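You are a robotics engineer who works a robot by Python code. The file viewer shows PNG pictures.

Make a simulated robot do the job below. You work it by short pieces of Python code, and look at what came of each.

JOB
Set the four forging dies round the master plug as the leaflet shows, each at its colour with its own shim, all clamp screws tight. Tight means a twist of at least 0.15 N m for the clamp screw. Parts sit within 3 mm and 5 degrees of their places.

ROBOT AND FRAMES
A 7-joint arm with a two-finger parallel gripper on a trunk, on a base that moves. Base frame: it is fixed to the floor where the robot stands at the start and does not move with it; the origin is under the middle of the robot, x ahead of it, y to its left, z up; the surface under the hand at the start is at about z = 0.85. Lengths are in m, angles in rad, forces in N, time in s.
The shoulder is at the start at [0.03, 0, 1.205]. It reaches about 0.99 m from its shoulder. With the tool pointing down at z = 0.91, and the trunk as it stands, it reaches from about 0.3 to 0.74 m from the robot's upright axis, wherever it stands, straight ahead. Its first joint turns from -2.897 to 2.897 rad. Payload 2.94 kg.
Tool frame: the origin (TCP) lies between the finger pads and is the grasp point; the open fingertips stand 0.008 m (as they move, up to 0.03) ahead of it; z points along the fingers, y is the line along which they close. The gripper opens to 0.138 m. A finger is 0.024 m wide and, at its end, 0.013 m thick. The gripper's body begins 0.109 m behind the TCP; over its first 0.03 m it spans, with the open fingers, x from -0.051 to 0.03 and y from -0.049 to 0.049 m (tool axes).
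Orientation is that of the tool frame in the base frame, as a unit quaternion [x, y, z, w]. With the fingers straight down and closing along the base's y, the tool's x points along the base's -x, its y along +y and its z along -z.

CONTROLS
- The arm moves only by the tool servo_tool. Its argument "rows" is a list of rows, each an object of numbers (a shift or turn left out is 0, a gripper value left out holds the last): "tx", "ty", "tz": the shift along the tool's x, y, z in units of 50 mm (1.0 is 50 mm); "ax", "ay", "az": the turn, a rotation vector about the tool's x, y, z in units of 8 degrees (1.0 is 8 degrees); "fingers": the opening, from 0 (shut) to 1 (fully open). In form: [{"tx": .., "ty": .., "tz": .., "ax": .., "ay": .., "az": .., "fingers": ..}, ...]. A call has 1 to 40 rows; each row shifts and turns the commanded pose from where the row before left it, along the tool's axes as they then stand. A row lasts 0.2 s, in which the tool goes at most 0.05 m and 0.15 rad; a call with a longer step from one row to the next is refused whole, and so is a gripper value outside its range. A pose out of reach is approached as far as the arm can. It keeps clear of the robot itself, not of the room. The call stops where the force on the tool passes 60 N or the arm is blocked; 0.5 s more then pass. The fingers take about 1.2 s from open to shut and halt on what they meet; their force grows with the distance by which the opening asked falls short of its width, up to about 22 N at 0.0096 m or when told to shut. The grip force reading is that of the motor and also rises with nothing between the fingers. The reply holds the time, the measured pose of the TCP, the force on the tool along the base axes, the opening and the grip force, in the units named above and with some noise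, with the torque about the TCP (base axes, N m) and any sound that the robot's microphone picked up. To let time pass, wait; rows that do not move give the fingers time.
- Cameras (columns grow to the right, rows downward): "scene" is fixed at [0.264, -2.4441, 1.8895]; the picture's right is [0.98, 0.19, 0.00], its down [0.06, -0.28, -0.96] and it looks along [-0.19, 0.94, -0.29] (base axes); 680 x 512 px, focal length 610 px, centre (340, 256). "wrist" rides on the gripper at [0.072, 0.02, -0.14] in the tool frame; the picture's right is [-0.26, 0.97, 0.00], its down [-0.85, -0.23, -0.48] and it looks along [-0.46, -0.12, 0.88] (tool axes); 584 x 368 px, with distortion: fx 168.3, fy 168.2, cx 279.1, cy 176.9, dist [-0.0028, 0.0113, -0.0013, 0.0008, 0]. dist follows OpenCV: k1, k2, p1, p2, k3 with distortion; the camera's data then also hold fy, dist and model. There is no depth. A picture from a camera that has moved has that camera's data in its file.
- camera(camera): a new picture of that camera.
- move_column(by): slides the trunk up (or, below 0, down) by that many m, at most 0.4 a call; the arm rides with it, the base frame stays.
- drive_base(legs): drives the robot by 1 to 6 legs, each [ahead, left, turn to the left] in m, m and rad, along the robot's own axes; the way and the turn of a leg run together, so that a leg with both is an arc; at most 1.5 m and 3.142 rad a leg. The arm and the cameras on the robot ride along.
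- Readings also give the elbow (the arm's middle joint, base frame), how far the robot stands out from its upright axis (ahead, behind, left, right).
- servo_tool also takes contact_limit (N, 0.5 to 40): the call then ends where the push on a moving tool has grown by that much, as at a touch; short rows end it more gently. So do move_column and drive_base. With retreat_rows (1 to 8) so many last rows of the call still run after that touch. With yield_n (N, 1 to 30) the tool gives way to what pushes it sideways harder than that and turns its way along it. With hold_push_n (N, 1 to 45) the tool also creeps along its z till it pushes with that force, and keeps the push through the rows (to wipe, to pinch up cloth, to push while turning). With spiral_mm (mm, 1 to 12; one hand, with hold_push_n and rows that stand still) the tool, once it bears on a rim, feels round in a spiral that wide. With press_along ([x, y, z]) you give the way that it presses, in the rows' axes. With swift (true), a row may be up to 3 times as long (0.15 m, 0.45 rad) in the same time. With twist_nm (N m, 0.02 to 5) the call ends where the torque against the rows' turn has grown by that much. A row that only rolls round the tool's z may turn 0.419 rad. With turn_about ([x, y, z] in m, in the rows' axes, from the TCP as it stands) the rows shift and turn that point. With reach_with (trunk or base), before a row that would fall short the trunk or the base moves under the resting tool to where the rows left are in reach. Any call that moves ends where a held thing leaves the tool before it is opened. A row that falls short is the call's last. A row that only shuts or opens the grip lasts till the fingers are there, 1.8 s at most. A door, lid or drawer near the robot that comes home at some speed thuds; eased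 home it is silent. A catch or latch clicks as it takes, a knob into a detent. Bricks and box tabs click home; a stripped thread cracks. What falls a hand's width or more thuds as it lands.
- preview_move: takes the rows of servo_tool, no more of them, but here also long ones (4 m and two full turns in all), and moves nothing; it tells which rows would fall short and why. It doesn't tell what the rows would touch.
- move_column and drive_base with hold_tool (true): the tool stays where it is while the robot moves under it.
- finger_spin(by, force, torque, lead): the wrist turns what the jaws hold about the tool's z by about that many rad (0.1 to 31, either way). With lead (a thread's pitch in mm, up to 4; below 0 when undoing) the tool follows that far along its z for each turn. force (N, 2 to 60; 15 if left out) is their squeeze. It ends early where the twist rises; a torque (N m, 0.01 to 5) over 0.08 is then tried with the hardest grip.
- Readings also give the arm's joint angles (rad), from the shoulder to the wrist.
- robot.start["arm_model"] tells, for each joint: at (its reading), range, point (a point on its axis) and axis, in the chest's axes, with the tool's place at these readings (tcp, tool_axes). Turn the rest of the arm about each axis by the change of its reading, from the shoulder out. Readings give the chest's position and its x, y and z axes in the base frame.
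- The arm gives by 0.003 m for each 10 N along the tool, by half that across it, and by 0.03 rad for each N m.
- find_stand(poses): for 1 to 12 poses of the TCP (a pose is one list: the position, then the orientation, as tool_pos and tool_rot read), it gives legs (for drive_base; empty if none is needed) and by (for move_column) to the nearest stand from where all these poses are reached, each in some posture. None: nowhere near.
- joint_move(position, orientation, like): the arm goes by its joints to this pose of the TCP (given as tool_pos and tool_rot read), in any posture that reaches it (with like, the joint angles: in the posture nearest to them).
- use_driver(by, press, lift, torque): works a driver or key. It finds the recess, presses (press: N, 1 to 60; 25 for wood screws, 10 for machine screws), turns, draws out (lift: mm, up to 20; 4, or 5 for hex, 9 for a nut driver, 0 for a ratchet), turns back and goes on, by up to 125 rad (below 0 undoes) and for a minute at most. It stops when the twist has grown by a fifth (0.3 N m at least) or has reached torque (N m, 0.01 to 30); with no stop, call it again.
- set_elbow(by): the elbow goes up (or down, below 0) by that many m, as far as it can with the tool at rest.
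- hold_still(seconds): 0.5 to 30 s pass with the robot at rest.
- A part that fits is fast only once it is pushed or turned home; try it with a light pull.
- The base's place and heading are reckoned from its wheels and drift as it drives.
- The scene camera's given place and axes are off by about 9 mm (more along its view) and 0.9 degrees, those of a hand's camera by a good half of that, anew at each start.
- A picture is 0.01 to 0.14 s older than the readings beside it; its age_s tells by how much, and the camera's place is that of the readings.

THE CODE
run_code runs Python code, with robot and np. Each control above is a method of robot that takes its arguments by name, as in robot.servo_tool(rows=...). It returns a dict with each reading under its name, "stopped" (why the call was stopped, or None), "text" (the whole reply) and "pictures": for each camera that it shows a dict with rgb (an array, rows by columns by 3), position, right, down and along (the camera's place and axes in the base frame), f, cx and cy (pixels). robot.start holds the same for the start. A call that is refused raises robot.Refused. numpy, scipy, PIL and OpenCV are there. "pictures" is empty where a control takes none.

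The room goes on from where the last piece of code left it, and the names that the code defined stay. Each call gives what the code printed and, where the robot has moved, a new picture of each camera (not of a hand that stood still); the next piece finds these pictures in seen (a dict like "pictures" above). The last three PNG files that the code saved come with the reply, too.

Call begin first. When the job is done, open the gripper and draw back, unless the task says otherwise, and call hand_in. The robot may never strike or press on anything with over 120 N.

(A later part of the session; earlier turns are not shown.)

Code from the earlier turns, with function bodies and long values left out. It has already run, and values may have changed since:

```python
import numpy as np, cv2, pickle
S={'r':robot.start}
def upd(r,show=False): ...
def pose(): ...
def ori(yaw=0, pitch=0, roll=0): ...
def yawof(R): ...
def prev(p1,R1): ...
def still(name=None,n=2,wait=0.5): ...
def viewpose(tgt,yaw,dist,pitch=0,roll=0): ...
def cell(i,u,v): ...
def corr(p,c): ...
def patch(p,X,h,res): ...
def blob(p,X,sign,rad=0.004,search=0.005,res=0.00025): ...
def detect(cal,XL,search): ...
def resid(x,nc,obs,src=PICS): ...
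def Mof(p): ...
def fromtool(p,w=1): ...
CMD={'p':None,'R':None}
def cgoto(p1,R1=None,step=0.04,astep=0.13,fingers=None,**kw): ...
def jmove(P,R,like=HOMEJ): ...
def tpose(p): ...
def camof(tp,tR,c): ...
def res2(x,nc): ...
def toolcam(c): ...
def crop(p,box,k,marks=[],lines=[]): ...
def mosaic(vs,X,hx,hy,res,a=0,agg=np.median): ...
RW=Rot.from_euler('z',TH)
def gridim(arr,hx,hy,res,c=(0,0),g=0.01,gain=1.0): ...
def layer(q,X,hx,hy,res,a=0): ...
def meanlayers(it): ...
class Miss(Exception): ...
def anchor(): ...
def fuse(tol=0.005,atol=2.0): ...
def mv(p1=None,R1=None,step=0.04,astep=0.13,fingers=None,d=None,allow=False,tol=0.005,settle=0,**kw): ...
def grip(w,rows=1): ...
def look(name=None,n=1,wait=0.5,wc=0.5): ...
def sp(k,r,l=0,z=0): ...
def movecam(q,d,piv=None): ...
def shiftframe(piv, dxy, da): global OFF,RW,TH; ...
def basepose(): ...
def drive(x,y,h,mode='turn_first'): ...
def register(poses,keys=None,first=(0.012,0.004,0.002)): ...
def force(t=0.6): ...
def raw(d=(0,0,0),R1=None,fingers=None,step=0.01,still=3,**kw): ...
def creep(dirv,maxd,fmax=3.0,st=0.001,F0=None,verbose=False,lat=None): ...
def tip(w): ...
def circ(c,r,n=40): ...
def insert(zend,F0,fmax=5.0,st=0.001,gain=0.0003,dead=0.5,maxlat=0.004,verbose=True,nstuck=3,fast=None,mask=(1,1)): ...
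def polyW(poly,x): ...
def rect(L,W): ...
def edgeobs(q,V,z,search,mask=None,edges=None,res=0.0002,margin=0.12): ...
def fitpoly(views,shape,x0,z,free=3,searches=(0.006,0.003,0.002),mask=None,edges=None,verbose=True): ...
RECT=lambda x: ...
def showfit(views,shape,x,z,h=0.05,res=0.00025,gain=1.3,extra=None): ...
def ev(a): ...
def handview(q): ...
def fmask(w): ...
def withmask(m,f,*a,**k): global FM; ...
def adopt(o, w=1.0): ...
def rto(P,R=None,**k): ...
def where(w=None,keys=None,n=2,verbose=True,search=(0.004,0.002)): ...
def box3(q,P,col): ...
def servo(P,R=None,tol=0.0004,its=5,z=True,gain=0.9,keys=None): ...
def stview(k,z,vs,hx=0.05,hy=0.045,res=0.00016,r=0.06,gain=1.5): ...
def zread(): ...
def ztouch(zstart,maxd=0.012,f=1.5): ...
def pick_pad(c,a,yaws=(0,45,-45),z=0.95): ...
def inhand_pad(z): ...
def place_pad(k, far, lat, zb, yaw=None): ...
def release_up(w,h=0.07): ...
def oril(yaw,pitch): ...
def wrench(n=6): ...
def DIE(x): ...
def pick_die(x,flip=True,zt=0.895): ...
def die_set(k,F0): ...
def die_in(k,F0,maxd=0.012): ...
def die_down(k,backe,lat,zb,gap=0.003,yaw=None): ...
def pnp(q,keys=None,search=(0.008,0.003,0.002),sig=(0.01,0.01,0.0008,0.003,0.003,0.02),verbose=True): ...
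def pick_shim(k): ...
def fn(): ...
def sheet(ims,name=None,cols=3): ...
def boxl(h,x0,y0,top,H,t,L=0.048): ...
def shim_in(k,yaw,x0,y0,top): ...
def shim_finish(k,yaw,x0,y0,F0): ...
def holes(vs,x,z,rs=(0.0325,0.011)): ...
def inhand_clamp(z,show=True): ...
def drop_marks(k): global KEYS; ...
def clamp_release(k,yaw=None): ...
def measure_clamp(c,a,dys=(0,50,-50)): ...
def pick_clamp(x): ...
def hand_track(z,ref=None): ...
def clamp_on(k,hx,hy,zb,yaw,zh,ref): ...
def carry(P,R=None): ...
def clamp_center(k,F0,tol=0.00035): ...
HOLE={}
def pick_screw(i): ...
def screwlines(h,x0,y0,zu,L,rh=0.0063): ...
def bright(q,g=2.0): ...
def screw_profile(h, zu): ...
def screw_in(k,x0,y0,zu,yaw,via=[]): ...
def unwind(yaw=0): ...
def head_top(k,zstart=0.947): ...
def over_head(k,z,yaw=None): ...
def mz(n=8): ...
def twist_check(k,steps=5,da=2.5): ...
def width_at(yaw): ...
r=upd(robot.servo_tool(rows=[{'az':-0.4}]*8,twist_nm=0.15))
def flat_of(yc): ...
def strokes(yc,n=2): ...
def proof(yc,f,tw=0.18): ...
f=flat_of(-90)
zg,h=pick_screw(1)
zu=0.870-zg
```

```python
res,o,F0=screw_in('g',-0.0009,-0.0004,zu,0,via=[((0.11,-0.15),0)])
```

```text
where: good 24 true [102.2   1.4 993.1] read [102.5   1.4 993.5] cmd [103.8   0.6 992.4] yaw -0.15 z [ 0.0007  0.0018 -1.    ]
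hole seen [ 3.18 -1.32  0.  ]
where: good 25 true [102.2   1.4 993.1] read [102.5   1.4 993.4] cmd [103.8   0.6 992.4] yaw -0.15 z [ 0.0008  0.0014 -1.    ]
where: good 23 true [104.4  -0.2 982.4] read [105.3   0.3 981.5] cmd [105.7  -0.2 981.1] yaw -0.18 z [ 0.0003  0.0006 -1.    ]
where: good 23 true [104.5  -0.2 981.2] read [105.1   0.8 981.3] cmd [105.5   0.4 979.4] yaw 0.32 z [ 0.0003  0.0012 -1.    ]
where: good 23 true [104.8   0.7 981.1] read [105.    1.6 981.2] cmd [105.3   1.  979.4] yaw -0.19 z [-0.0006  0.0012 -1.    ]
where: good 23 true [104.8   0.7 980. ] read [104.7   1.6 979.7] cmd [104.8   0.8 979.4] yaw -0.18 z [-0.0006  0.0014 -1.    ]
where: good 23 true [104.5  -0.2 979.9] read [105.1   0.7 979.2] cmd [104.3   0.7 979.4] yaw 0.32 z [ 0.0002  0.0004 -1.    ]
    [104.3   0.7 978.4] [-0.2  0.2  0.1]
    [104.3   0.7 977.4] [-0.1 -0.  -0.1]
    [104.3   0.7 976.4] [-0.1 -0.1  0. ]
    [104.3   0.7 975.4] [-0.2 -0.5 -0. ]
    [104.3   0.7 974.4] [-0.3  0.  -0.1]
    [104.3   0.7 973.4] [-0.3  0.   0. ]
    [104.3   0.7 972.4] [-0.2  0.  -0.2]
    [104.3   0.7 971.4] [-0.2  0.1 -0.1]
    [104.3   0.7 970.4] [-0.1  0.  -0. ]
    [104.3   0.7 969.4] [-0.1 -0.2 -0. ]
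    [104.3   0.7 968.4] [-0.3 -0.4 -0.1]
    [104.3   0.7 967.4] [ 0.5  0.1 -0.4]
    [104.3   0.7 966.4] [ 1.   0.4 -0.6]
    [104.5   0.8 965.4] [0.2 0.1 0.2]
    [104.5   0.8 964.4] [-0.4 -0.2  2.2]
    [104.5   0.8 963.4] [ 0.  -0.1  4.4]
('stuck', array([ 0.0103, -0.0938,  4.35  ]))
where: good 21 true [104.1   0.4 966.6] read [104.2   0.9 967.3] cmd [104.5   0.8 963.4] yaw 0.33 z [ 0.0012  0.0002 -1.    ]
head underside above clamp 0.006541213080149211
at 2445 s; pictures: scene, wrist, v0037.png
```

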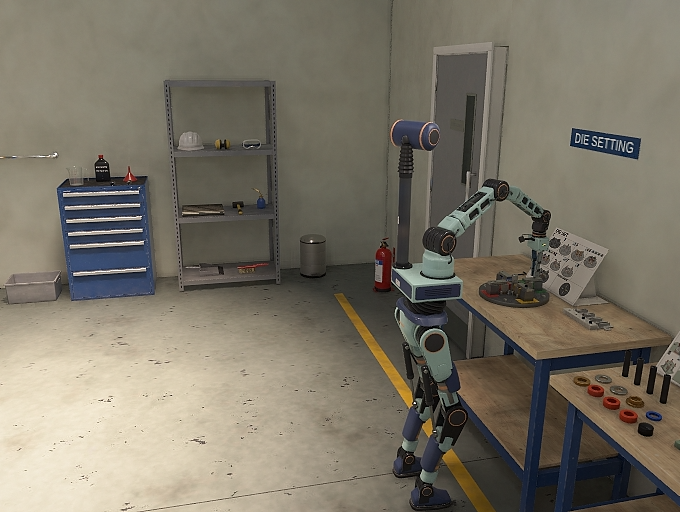

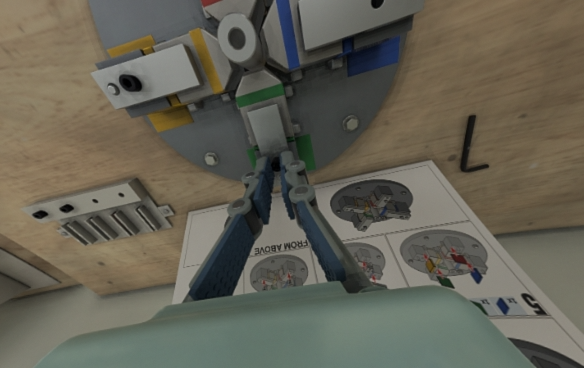

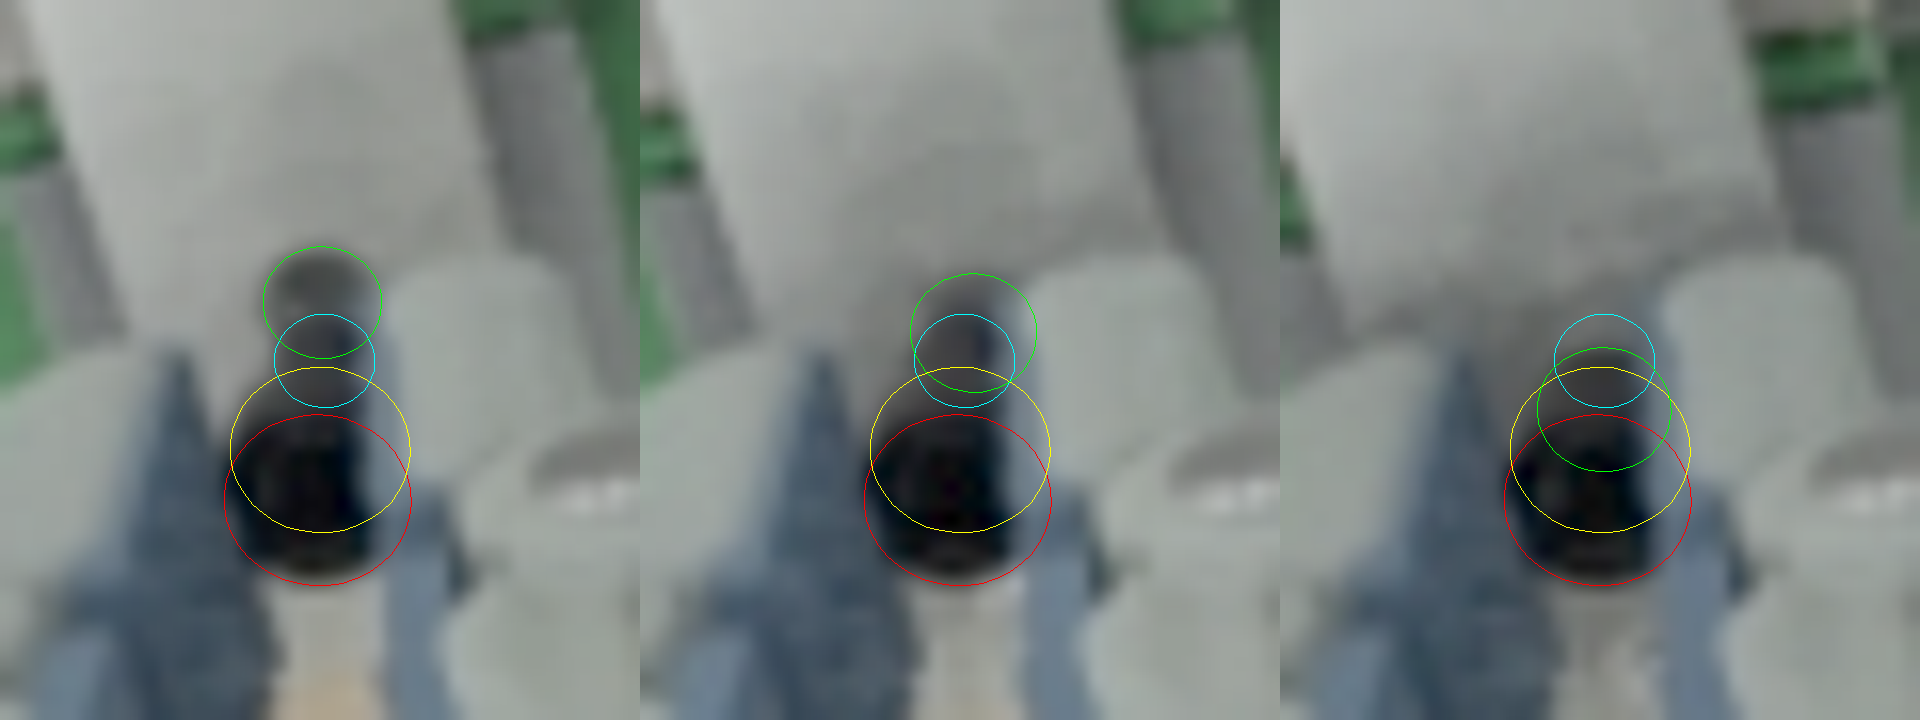

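```python
print(raw([0,0,0.0008])-F0)
r=upd(robot.finger_spin(by=12.6,force=15,torque=0.2,lead=1.25));print(r['text']);anchor()
mv(d=[0,0,0.025],step=0.006);unwind(0);z=head_top('g')
```

```text
[ 0.4311 -0.1191  2.48  ]
time_s: 2487.8
tool_pos: [0.6419, 0.4699, 0.9633]
tool_rot: [-0.202, 0.979, -0.004, 0.003]
contact_force: [0.2, -0.5, 0.4]
mean force: [-0.07, 0.14, 0.07]
moment: [0.02, 0.01, 0.01]
opening: 0.019
grip_force: 0.1
joint angles: [-0.326, 0.935, 0.003, 1.196, -0.016, 1.007, 0.386]
elbow: [0.4183, 0.2457, 1.3937]
trunk travel left (down, up): [-0.427, 0.026]
robot x, y, heading: [0.1725, 0.0195, 0.456]
stands out: [0.674, 0.283, 0.286, 0.283]
chest position: [0.1714, 0.0161, 1.2063]
chest axes: [[0.8977, 0.4405, 0.0], [-0.4405, 0.8977, 0.0], [0.0, 0.0, 1.0]]
fingers rolled: 12.601
strokes: 6
head top True 0.9401392070363607 0.9397575034856518
at 2509 s; pictures: scene, wrist
```

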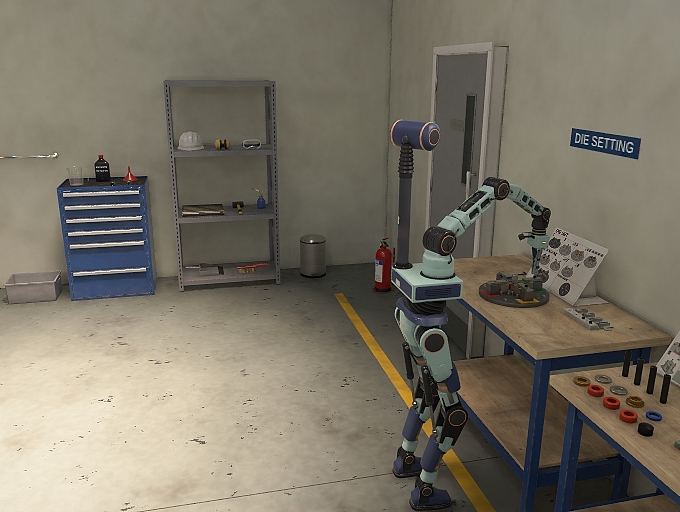

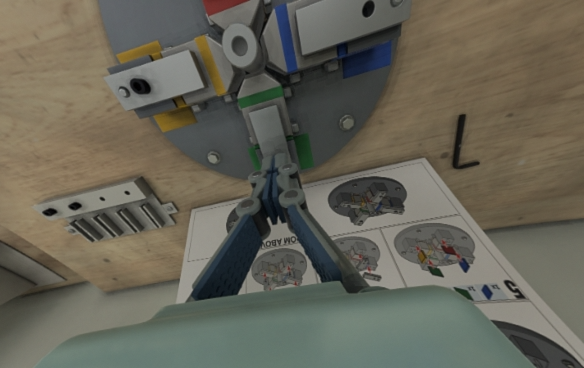

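```python
over_head('g',0.9637)
r=upd(robot.finger_spin(by=22,force=15,torque=0.3,lead=0.6));print(r['text']);anchor()
mv(d=[0,0,0.025],step=0.006);unwind(0);z=head_top('g',0.941)
```

```text
where: good 20 true [103.3  -1.5 965.5] read [103.3  -1.7 965.4] cmd [103.4  -0.4 965.4] yaw 0.07 z [ 0.0027  0.0042 -1.    ]
where: good 20 true [103.7  -0.1 963.7] read [103.4   0.2 962.6] cmd [103.5   0.9 963.8] yaw 0.05 z [ 0.0014  0.0038 -1.    ]
time_s: 2577.6
tool_pos: [0.6432, 0.4689, 0.9593]
tool_rot: [0.92, 0.391, 0.0, -0.01]
contact_force: [-0.1, -0.1, 0.4]
mean force: [-0.5, 0.03, -0.24]
moment: [-0.01, 0.0, 0.0]
opening: 0.0191
grip_force: 0.1
joint angles: [-0.607, 1.004, -0.538, 1.204, 0.538, 1.066, 2.813]
elbow: [0.3676, 0.3008, 1.3776]
trunk travel left (down, up): [-0.427, 0.026]
robot x, y, heading: [0.1725, 0.0195, 0.456]
stands out: [0.72, 0.283, 0.286, 0.283]
chest position: [0.1714, 0.0161, 1.2063]
chest axes: [[0.8977, 0.4405, 0.0], [-0.4405, 0.8977, 0.0], [0.0, 0.0, 1.0]]
fingers rolled: 21.642
strokes: 8
head top True 0.9370427304990412 0.9371856482852206
at 2598 s; pictures: scene, wrist
```

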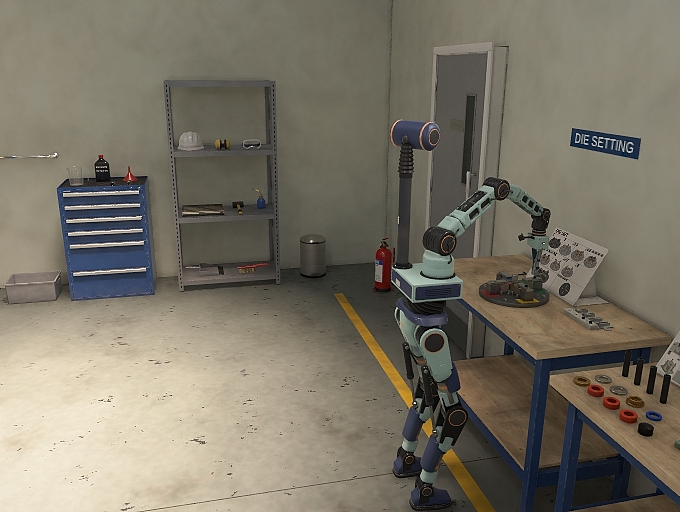

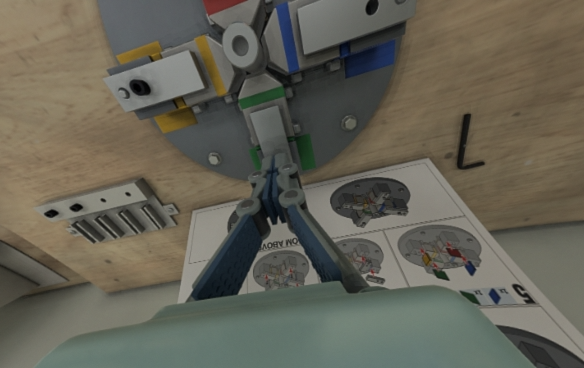

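```python
print(r['stopped'],[k for k in r])
mv(d=[0,0,0.005],fingers=0.022/0.1384,settle=2);unwind(33);over_head('g',0.9602);strokes(0,2)
f=flat_of(0);proof(0,f)
```

```text
None ['stopped', 'text', 'time_s', 'tool_pos', 'tool_rot', 'contact_force', 'mean force', 'moment', 'opening', 'grip_force', 'joint angles', 'elbow', 'trunk travel left (down, up)', 'robot x, y, heading', 'stands out', 'chest position', 'chest axes', 'fingers rolled', 'strokes', 'pictures']
where: good 21 true [102.3  -0.8 962. ] read [101.9   0.2 962.1] cmd [103.2   0.1 962.2] yaw 33.37 z [ 0.0055 -0.0022 -1.    ]
where: good 21 true [103.3   0.5 960.8] read [102.9   0.4 961.2] cmd [104.3   0.8 960.6] yaw 33.36 z [ 0.0059 -0.002  -1.    ]
where: good 21 true [103.3   0.5 960.8] read [102.9   0.4 961.2] cmd [104.5   0.4 960.6] yaw 33.36 z [ 0.0058 -0.0021 -1.    ]
where: good 23 true [104.   -0.6 960.8] read [104.2  -0.5 960.6] cmd [104.6  -0.  960.6] yaw 33.37 z [ 0.006  -0.0024 -1.    ]
where: good 21 true [103.3   0.5 960.7] read [103.8   1.3 960.2] cmd [104.1   0.6 960.6] yaw 33.36 z [ 0.0057 -0.0023 -1.    ]
where: good 21 true [103.2   0.5 960.7] read [103.8   1.3 960.1] cmd [104.1   0.6 960. ] yaw 33.36 z [ 0.0057 -0.0022 -1.    ]
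stroke None 0.0128 [-1.8  2.   1.5]
stroke None 0.0127 [-0.3  2.   1.7]
widths [12.4 13.2 13.  12.7 12.2 11.5 12.6] flat at -17.5
proof from -17.5 width 0.0116 -> yaw -37.3 None
at 2647 s; pictures: scene, wrist
```

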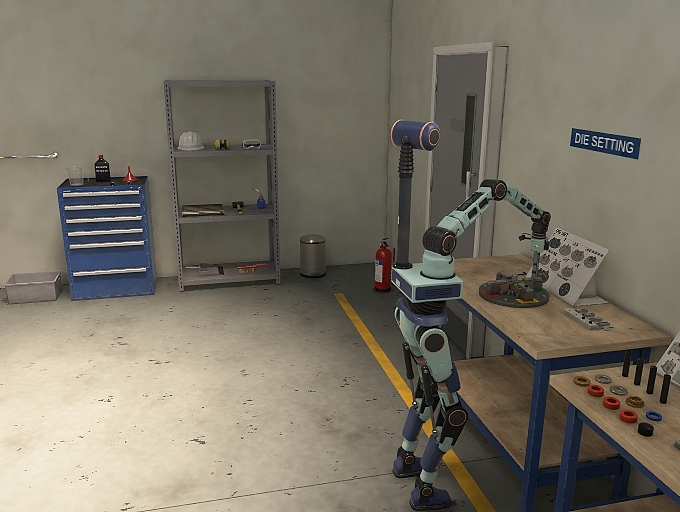

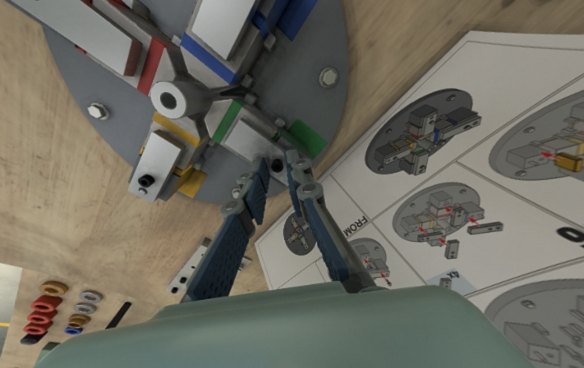

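```python
def logstroke(y0,total=60,st=6,tmax=0.30):
    mv(R1=ori(y0),astep=0.12);m0=np.mean([upd(robot.hold_still(seconds=0.5))['moment'][2] for _ in range(2)]);grip(0.0,3);out=[];a=0
    w0=S['r']['opening']
    while a<total:
        r=upd(robot.servo_tool(rows=[{'az':st/8}]+[{'tx':0.0}]*2));a+=st
        out.append((a,round(r['opening']*1000,1),round(r['moment'][2]-m0,2)))
        if abs(r['moment'][2]-m0)>tmax or r['opening']>w0+0.0012:break
    anchor();y=yawof(CMD['R']);print('from',y0,'w0',w0,out,'yaw %.1f'%y);grip(0.021,1);anchor();return out,y
out,y=logstroke(-37.3+60,54)
```

```text
from 22.700000000000003 w0 0.0129 [(6, 13.6, np.float64(0.06)), (12, 13.6, np.float64(0.02)), (18, 13.6, np.float64(0.06)), (24, 13.6, np.float64(0.02)), (30, 12.9, np.float64(0.02)), (36, 12.2, np.float64(-0.02)), (42, 11.5, np.float64(0.04)), (48, 11.6, np.float64(0.12)), (54, 12.7, np.float64(0.12))] yaw -31.0
at 2659 s; pictures: scene, wrist
```

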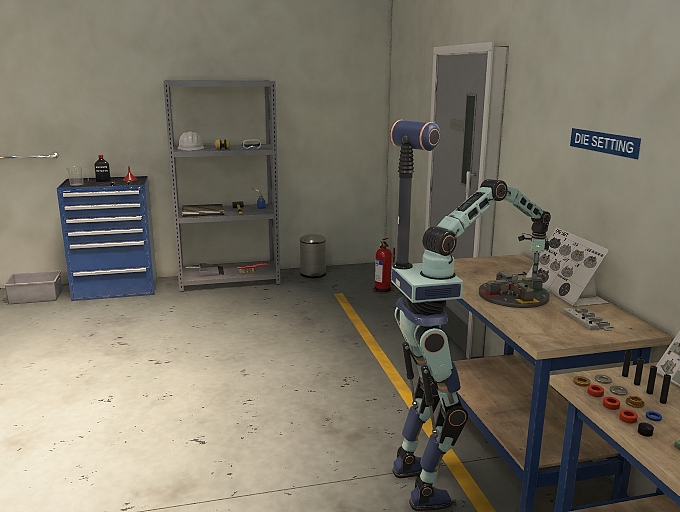

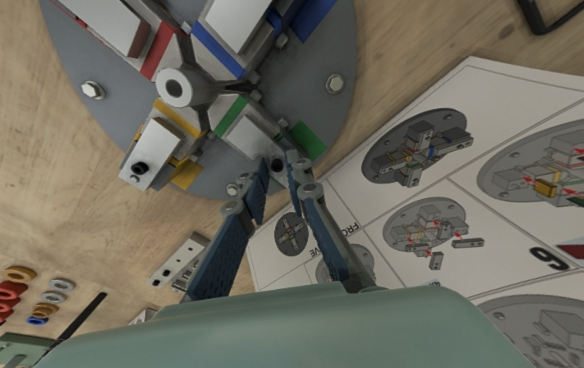

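```python
mv(R1=ori(38),astep=0.12);o=where();print(tip(0.012),tip(0.019))
r=upd(robot.finger_spin(by=1.2,force=50,torque=0.3));print(r['text']);print(r['stopped']);anchor();print(yawof(CMD['R']),CMD['p'])
```

```text
where: good 22 true [103.8   0.3 959.4] read [104.1   0.1 959.1] cmd [104.3   0.3 959.6] yaw 38.42 z [ 0.0033 -0.0045 -1.    ]
0.028636319342185676 0.029228137786414476
time_s: 2668.7
tool_pos: [0.641, 0.4693, 0.96]
tool_rot: [0.042, 0.999, -0.002, 0.003]
contact_force: [-0.3, 0.0, -0.2]
mean force: [0.07, -0.25, -0.04]
moment: [0.01, 0.01, -0.01]
opening: 0.0189
grip_force: 0.2
joint angles: [-0.387, 0.944, -0.106, 1.196, 0.094, 1.005, 0.813]
elbow: [0.4105, 0.259, 1.39]
trunk travel left (down, up): [-0.427, 0.026]
robot x, y, heading: [0.1725, 0.0195, 0.456]
stands out: [0.674, 0.283, 0.286, 0.283]
chest position: [0.1713, 0.0159, 1.2072]
chest axes: [[0.8977, 0.4405, 0.0], [-0.4405, 0.8977, 0.0], [0.0, 0.0, 1.0]]
fingers rolled: 1.204
strokes: 2
None
-30.567183034820992 [0.1025 0.0013 0.96  ]
at 2669 s; pictures: scene, wrist
```

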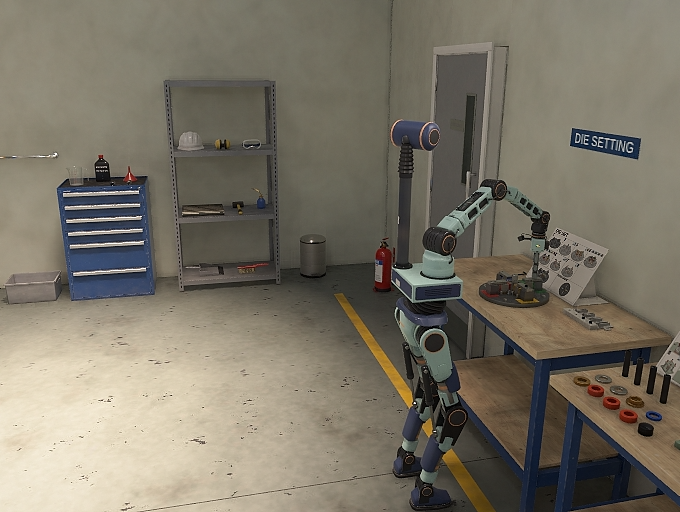

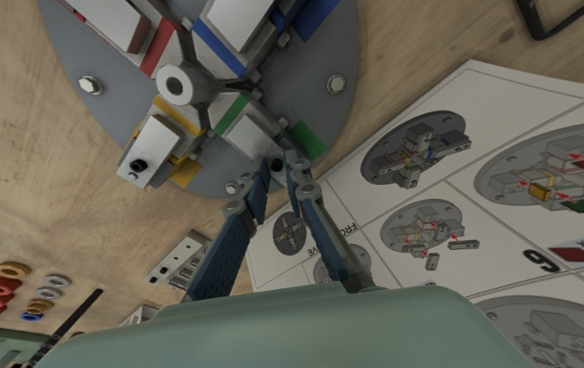

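```python
f=flat_of(0)
def finestroke(y0,total=24,st=2,sign=1,dw=0.0015):
    mv(R1=ori(y0),astep=0.12,settle=2);m0=np.mean([upd(robot.hold_still(seconds=0.5))['moment'][2] for _ in range(3)]);grip(0.0,3);out=[];a=0
    w0=S['r']['opening']
    while a<total:
        r=upd(robot.servo_tool(rows=[{'az':sign*st/8}]));a+=st
        out.append((a,round(r['opening']*1000,1),float(round(r['moment'][2]-m0,2)),r['grip_force']))
        if r['opening']>w0+dw:break
    anchor();y=yawof(CMD['R']);print('from',y0,'w0',w0,out,'yaw %.1f'%y);grip(0.021,1);anchor();return out,y
out,y=finestroke(f)
```

```text
widths [12.  12.7 13.1 13.2 12.9 12.1 12. ] flat at -26.0
from -26.0 w0 0.0117 [(2, 11.7, 0.14, 21.8), (4, 12.0, 0.19, 22.1), (6, 12.0, 0.16, 22.2), (8, 12.0, 0.17, 21.9), (10, 12.4, 0.2, 21.8), (12, 12.4, 0.16, 22.1), (14, 12.4, 0.15, 21.6), (16, 12.9, 0.16, 22.1), (18, 12.9, 0.12, 21.4), (20, 12.9, 0.14, 21.5), (22, 12.9, 0.17, 21.3), (24, 13.3, 0.13, 22.0)] yaw -49.5
at 2699 s; pictures: scene, wrist
```

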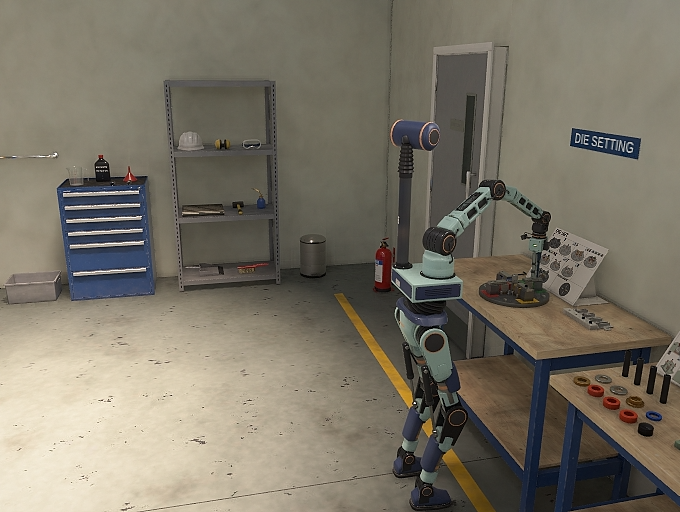

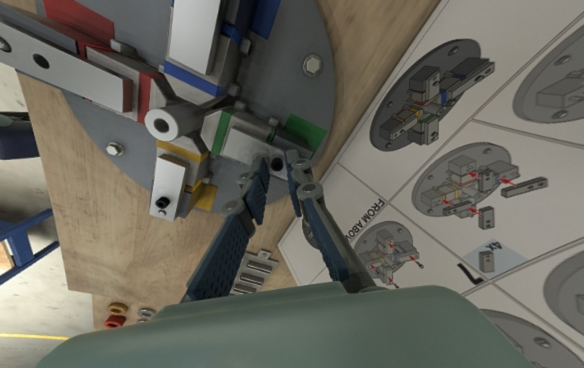

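```python
def brisk(y0,n=3,rows=3,deg=22):
    for i in range(n):
        mv(R1=ori(y0),astep=0.12,settle=1);grip(0.0,3);r=upd(robot.servo_tool(rows=[{'az':deg/8}]*rows,twist_nm=0.6));anchor();print('stroke',r['stopped'],r['opening'],r['moment'],np.round(RW.inv().apply(r['contact_force']),1))
        grip(0.021,1);anchor()
over_head('g',0.9602,yaw=36) if False else None
mv(R1=ori(36),astep=0.12);o=servo([0.1035,0.0,0.9600],None,its=3)
brisk(38,3);f=flat_of(0)
```

```text
where: good 22 true [103.8   0.5 960.1] read [103.6   0.8 959.6] cmd [104.    0.9 961. ] yaw 36.20 z [ 0.0005 -0.004  -1.    ]
where: good 22 true [103.5  -0.5 960.3] read [104.3  -0.5 960.2] cmd [103.7   0.5 961. ] yaw 36.17 z [ 0.0018 -0.0028 -1.    ]
where: good 21 true [103.8   0.6 960.2] read [104.2   1.1 960.2] cmd [103.7   0.9 961. ] yaw 36.18 z [ 0.0007 -0.0042 -1.    ]
stroke None 0.0116 [0.05, 0.01, -0.05] [ 0.2  0.  -0.3]
stroke None 0.0113 [-0.01, -0.01, -0.03] [ 0.6  0.5 -0.2]
stroke None 0.0115 [-0.03, 0.04, 0.02] [-0.3 -0.6  0.2]
widths [11.7 12.4 13.2 13.1 13.3 12.4 11.5] flat at 29.5
at 2741 s; pictures: scene, wrist
```

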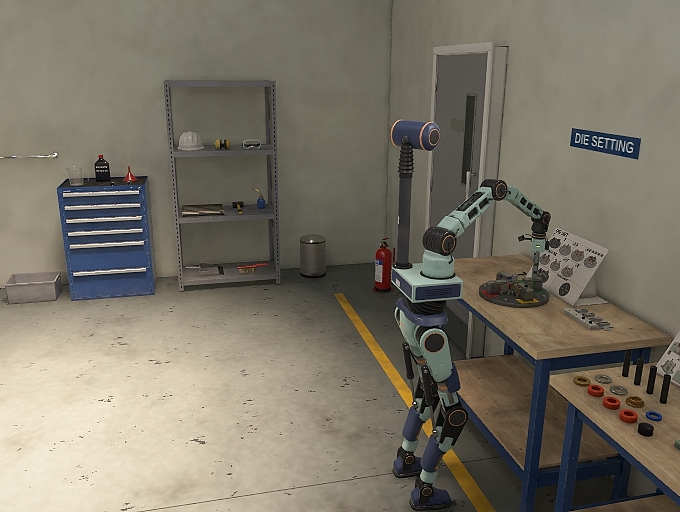

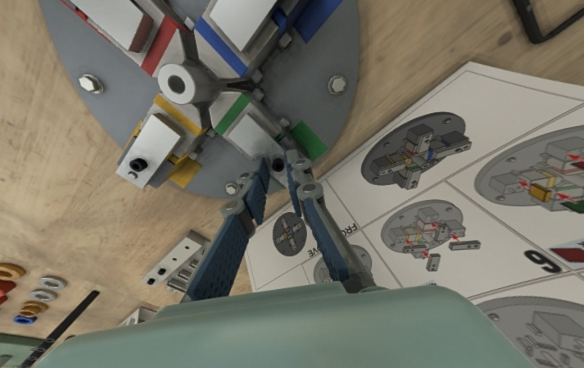

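```python
out,y=finestroke(29.5,total=12,st=1.5);print('mean peak',np.mean([o_[2] for o_ in out[1:]]))
print([ (y,width_at(y)) for y in (40,35,30,25,20)])
print(proof(0,29.5))
```

```text
from 29.5 w0 0.0118 [(1.5, 11.8, 0.12, 22.4), (3.0, 11.8, 0.13, 21.9), (4.5, 12.1, 0.16, 21.6), (6.0, 12.1, 0.2, 21.9), (7.5, 12.1, 0.19, 22.0), (9.0, 12.1, 0.17, 22.1), (10.5, 12.6, 0.2, 21.6), (12.0, 12.6, 0.2, 22.0)] yaw 18.0
mean peak 0.17857142857142858
[(40, 0.0127), (35, 0.0126), (30, 0.0118), (25, 0.0115), (20, 0.0123)]
proof from 29.5 width 0.0116 -> yaw 24.6 stopped in row 3: the torque grew by the amount asked; the commanded pose is now the measured one
stopped in row 3: the torque grew by the amount asked; the commanded pose is now the measured one
at 2768 s; pictures: scene, wrist
```

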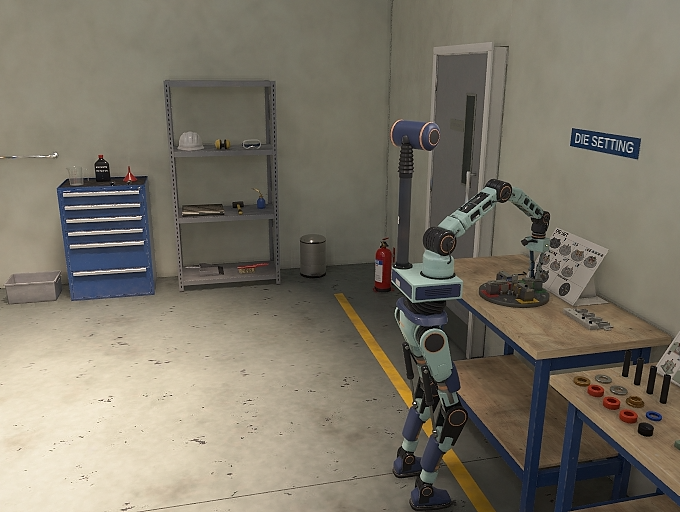

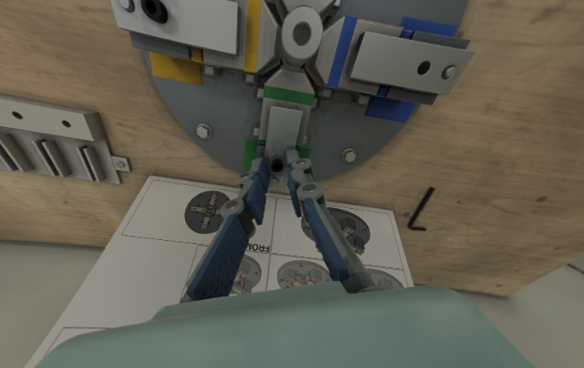

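```python
mv(d=[0,0,0.035],step=0.007);unwind(0);mv([0.11,-0.15,1.0],step=0.03);mv([0.122,-0.374,0.97],ori(0),step=0.03)
zg,h=pick_screw(2);zu=0.870-zg
sheet([crop(bright(h),(262,145,292,180),24,lines=screwlines(h,x0_,-0.0004,zu,0.017,0.006)) for x0_ in (-0.0009,0.0004)],cols=2)
```

```text
head off [0.1 0.2 0. ]
rack True [-0.7608  0.0339  1.48  ] [ 0.1222 -0.375   0.8999]
 t=2790 pos [ 0.1222 -0.3747  0.9   ] z [ 0.  0. -1.] yaw=-0.1 F [0.8 0.4 0.8] M [-0.    0.01  0.  ] op 0.0118 gf 22.0 stop None
[ 0.6349  0.3266 -0.89  ] 0.8996963803075149
  lift [ 0.9059 -0.1705 -1.74  ]
  lift [ 0.9562 -0.2503 -1.64  ]
  lift [ 0.8559 -0.1131 -1.7   ]
  lift [ 1.0046 -0.1959 -1.94  ]
  lift [ 0.5922 -0.1302 -1.97  ]
 t=2799 pos [ 0.1211 -0.3743  0.9364] z [ 0.  0. -1.] yaw=-0.1 F [-0.5  0.9 -1.2] M [0.02 0.   0.  ] op 0.0118 gf 21.8 stop None
at 2799 s; pictures: scene, wrist, v0038.png, v0039.png
```

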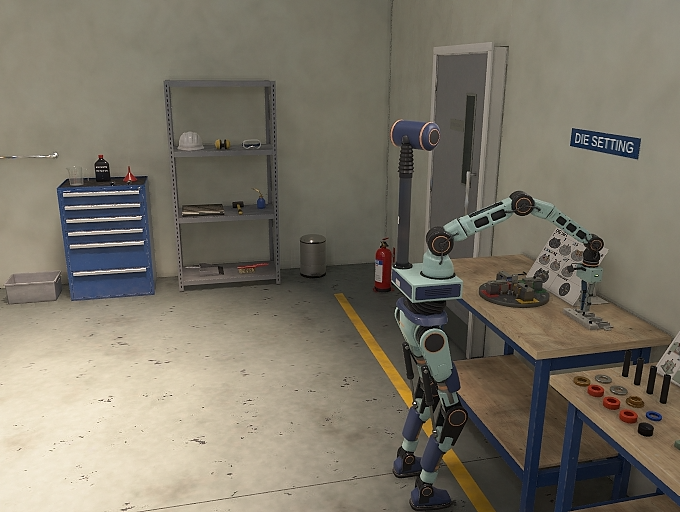

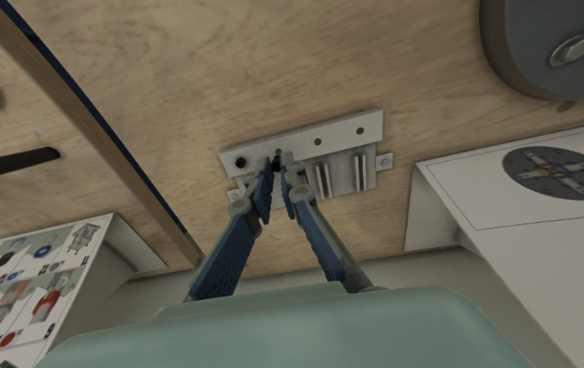

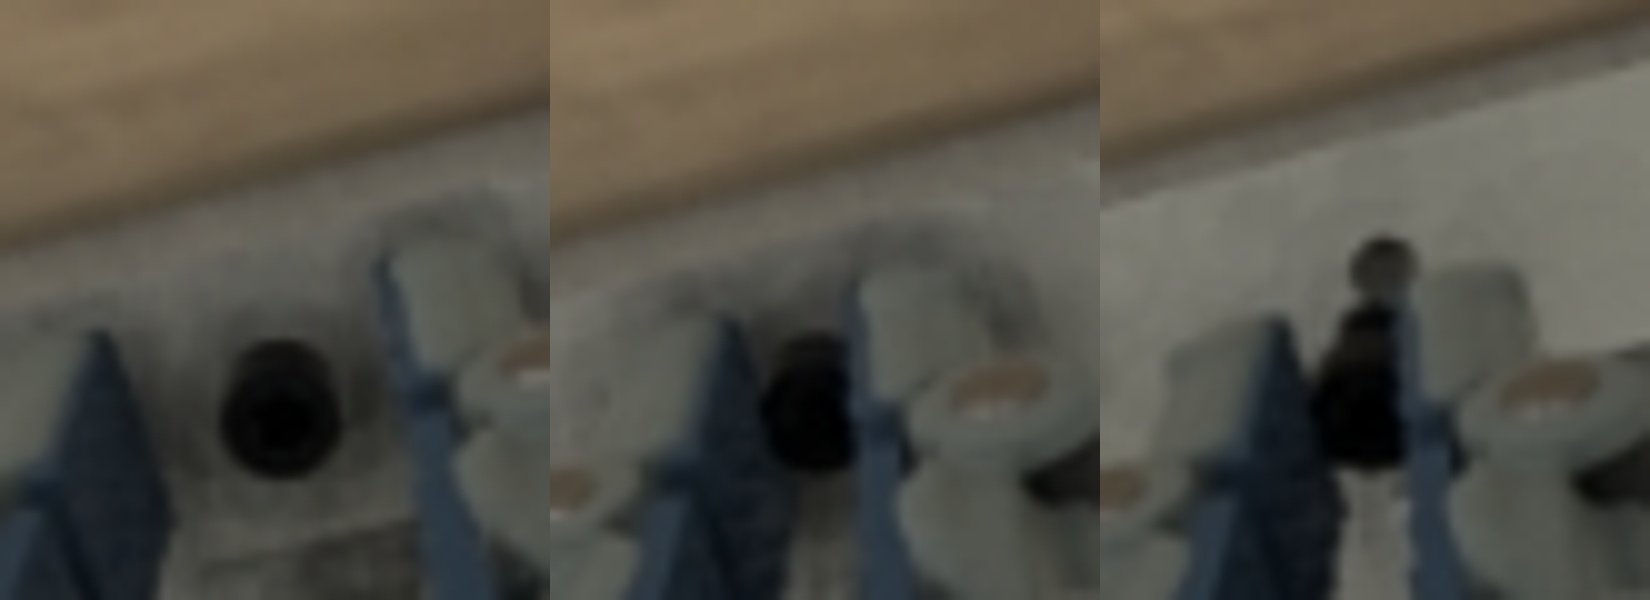

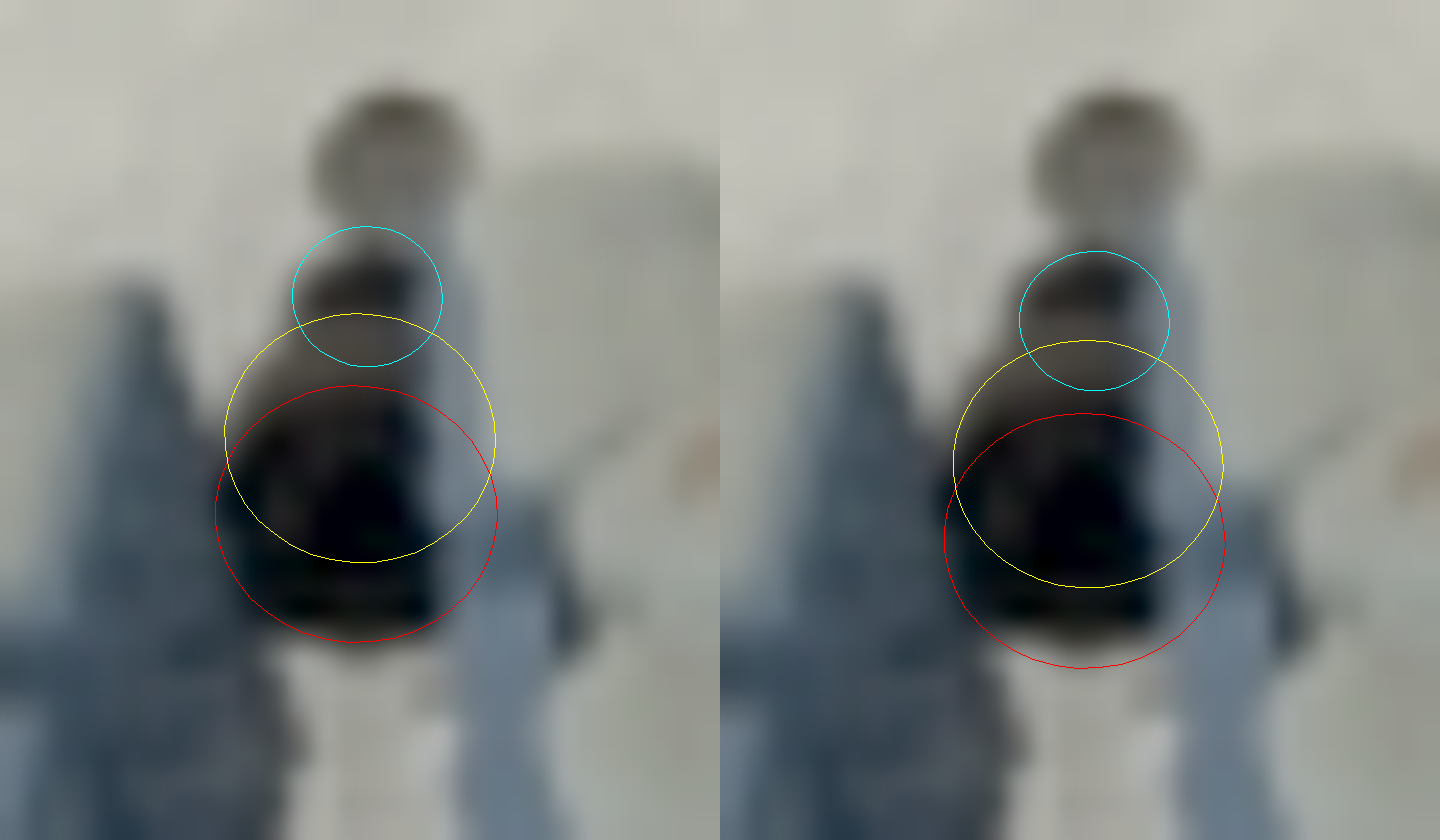

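```python
res,o,F0=screw_in('b',-0.0006,-0.0004,zu,0,via=[((0.08,-0.15),0),((0.06,0.06),0)])
```

```text
where: good 28 true [  0.6 103.  992.8] read [ -0.5 103.1 993.1] cmd [  0.4 103.7 992.2] yaw -0.13 z [-0.0014  0.0001 -1.    ]
hole seen [ 2.26 -1.31  0.  ]
where: good 28 true [  0.7 103.  992.9] read [ -0.5 103.1 993.1] cmd [  0.4 103.7 992.2] yaw -0.13 z [-0.0014 -0.0003 -1.    ]
where: good 28 true [  1.2 103.2 981.8] read [ -0.2 104.5 982. ] cmd [  0.3 104.4 980.9] yaw -0.15 z [-0.0007  0.0002 -1.    ]
where: good 28 true [  0.4 104.4 979.9] read [  0.5 105.9 980.6] cmd [ -0.2 105.  979.4] yaw -0.15 z [ 0.0003  0.0002 -1.    ]
where: good 27 true [  0.4 104.4 979.9] read [  0.5 105.9 980.6] cmd [  0.1 104.5 979.4] yaw -0.15 z [ 0.0006  0.0002 -1.    ]
where: good 27 true [  1.4 104.2 979.8] read [  0.1 104.9 980.2] cmd [  0.3 104.  979.4] yaw -0.16 z [-0.0006  0.0004 -1.    ]
where: good 28 true [  0.1 103.5 979.7] read [ -1.  103.9 979.8] cmd [ -0.4 103.7 979.4] yaw -0.14 z [ 0.0007  0.0001 -1.    ]
    [ -0.4 103.7 978.4] [0.2 0.1 0. ]
    [ -0.4 103.7 977.4] [ 0.3  0.1 -0.3]
    [ -0.4 103.7 976.4] [ 0.2  0.2 -0.1]
    [ -0.4 103.7 975.4] [-0.1 -0.1 -0.1]
    [ -0.4 103.7 974.4] [ 0.4 -0.1 -0.2]
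    [ -0.4 103.7 973.4] [ 0.3  0.4 -0.2]
    [ -0.4 103.7 972.4] [ 0.5 -0.1 -0. ]
    [ -0.4 103.7 971.4] [ 0.4  0.1 -0. ]
    [ -0.4 103.7 970.4] [ 0.4 -0.  -0.2]
    [ -0.4 103.7 969.4] [ 0.3  0.1 -0.3]
    [ -0.4 103.7 968.4] [0.7 0.2 0.2]
    [ -0.4 103.7 967.4] [ 0.   0.1 -0. ]
    [ -0.4 103.7 966.4] [-0.   0.5 -0.3]
    [ -0.4 103.7 965.4] [0.5 1.3 0.3]
    [ -0.3 104.1 964.4] [0.4 0.8 2.2]
    [ -0.2 104.3 963.4] [0.2 0.6 4.7]
('stuck', array([0.2371, 0.6295, 4.72  ]))
where: good 25 true [  0.5 103.9 965.8] read [  0.5 105.2 966. ] cmd [ -0.2 104.3 963.4] yaw -0.13 z [ 0.0009  0.0011 -1.    ]
head underside above clamp 0.006081284508620888
at 2840 s; pictures: scene, wrist, v0040.png
```

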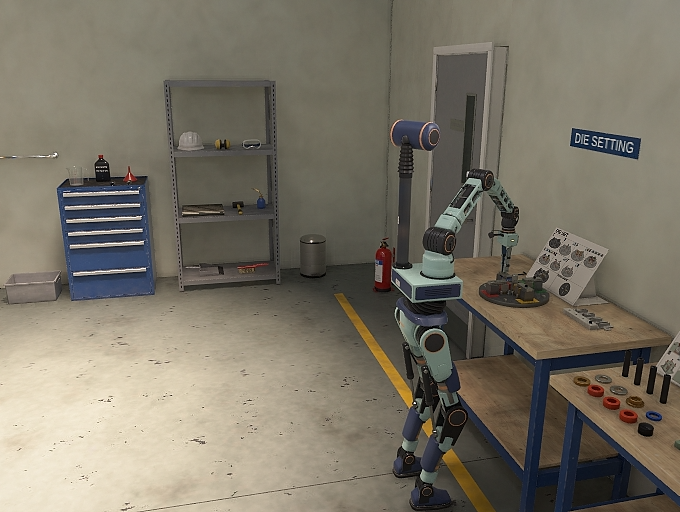

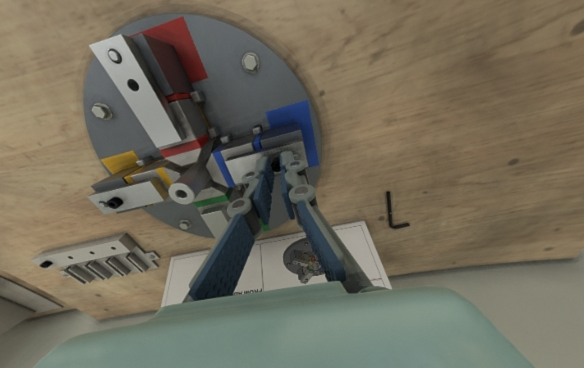

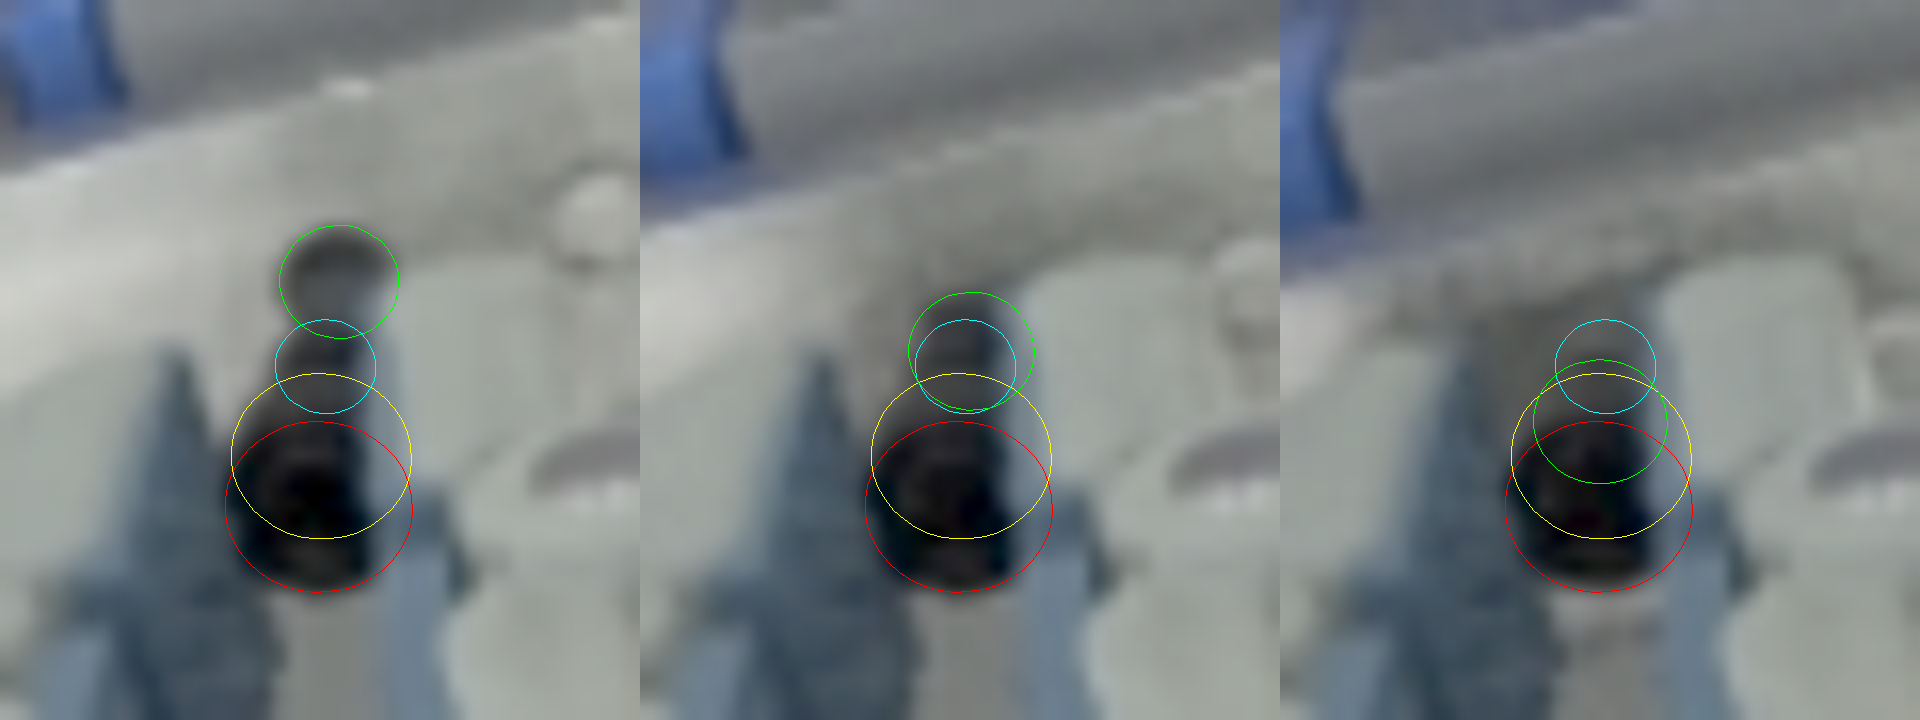

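```python
print(raw([0,0,0.0008])-F0)
r=upd(robot.finger_spin(by=12.6,force=15,torque=0.2,lead=1.25));print(r['stopped'],r['fingers rolled'],r['strokes'],r['tool_pos'],r['text'].split('\n')[-1]);anchor()
mv(d=[0,0,0.025],step=0.006);unwind(0);z=head_top('b')
```

```text
[-0.8033  0.8205  2.43  ]
None 12.601 6 [0.5035, 0.5182, 0.9642] strokes: 6
head top True 0.9398776941419202 0.9396459927637282
at 2904 s; pictures: scene, wrist
```

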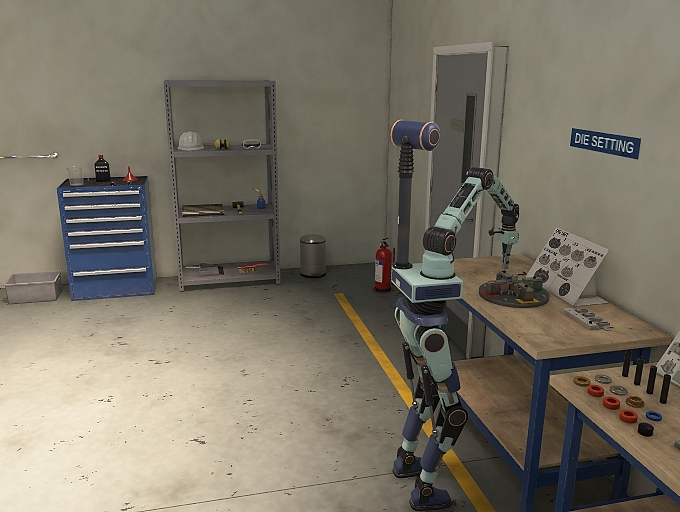

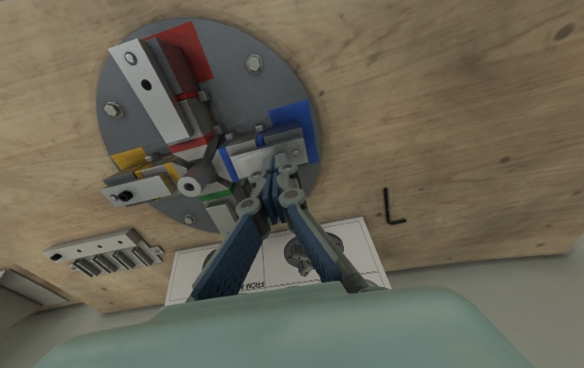

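```python
over_head('b',0.9640)
r=upd(robot.finger_spin(by=22,force=15,torque=0.3,lead=0.6));print(r['stopped'],r['fingers rolled'],r['strokes'],r['tool_pos'],r['text'].split('\n')[-2:]);anchor()
mv(d=[0,0,0.025],step=0.006);unwind(0);z=head_top('b',0.941)
```

```text
where: good 24 true [  0.8 102.4 966. ] read [  0.1 104.2 965.9] cmd [ -0.  103.7 966. ] yaw 0.00 z [-0.0003 -0.0026 -1.    ]
where: good 25 true [  1.  103.3 964. ] read [  0.3 103.8 964.1] cmd [ -0.7 104.7 964.2] yaw 0.02 z [-0.0009 -0.0023 -1.    ]
where: good 25 true [ -0.1 103.7 964.1] read [  0.2 105.  963.7] cmd [ -1.6 104.9 964.2] yaw 0.03 z [ 0.0002 -0.0027 -1.    ]
it turns too hard, or the strokes slip, at about 0.21 N m 18.675 9 [0.505, 0.5187, 0.9616] ['strokes: 9', 'stopped: it turns too hard, or the strokes slip, at about 0.21 N m']
head top True 0.9365054759747247 0.9361437216531128
at 2995 s; pictures: scene, wrist
```

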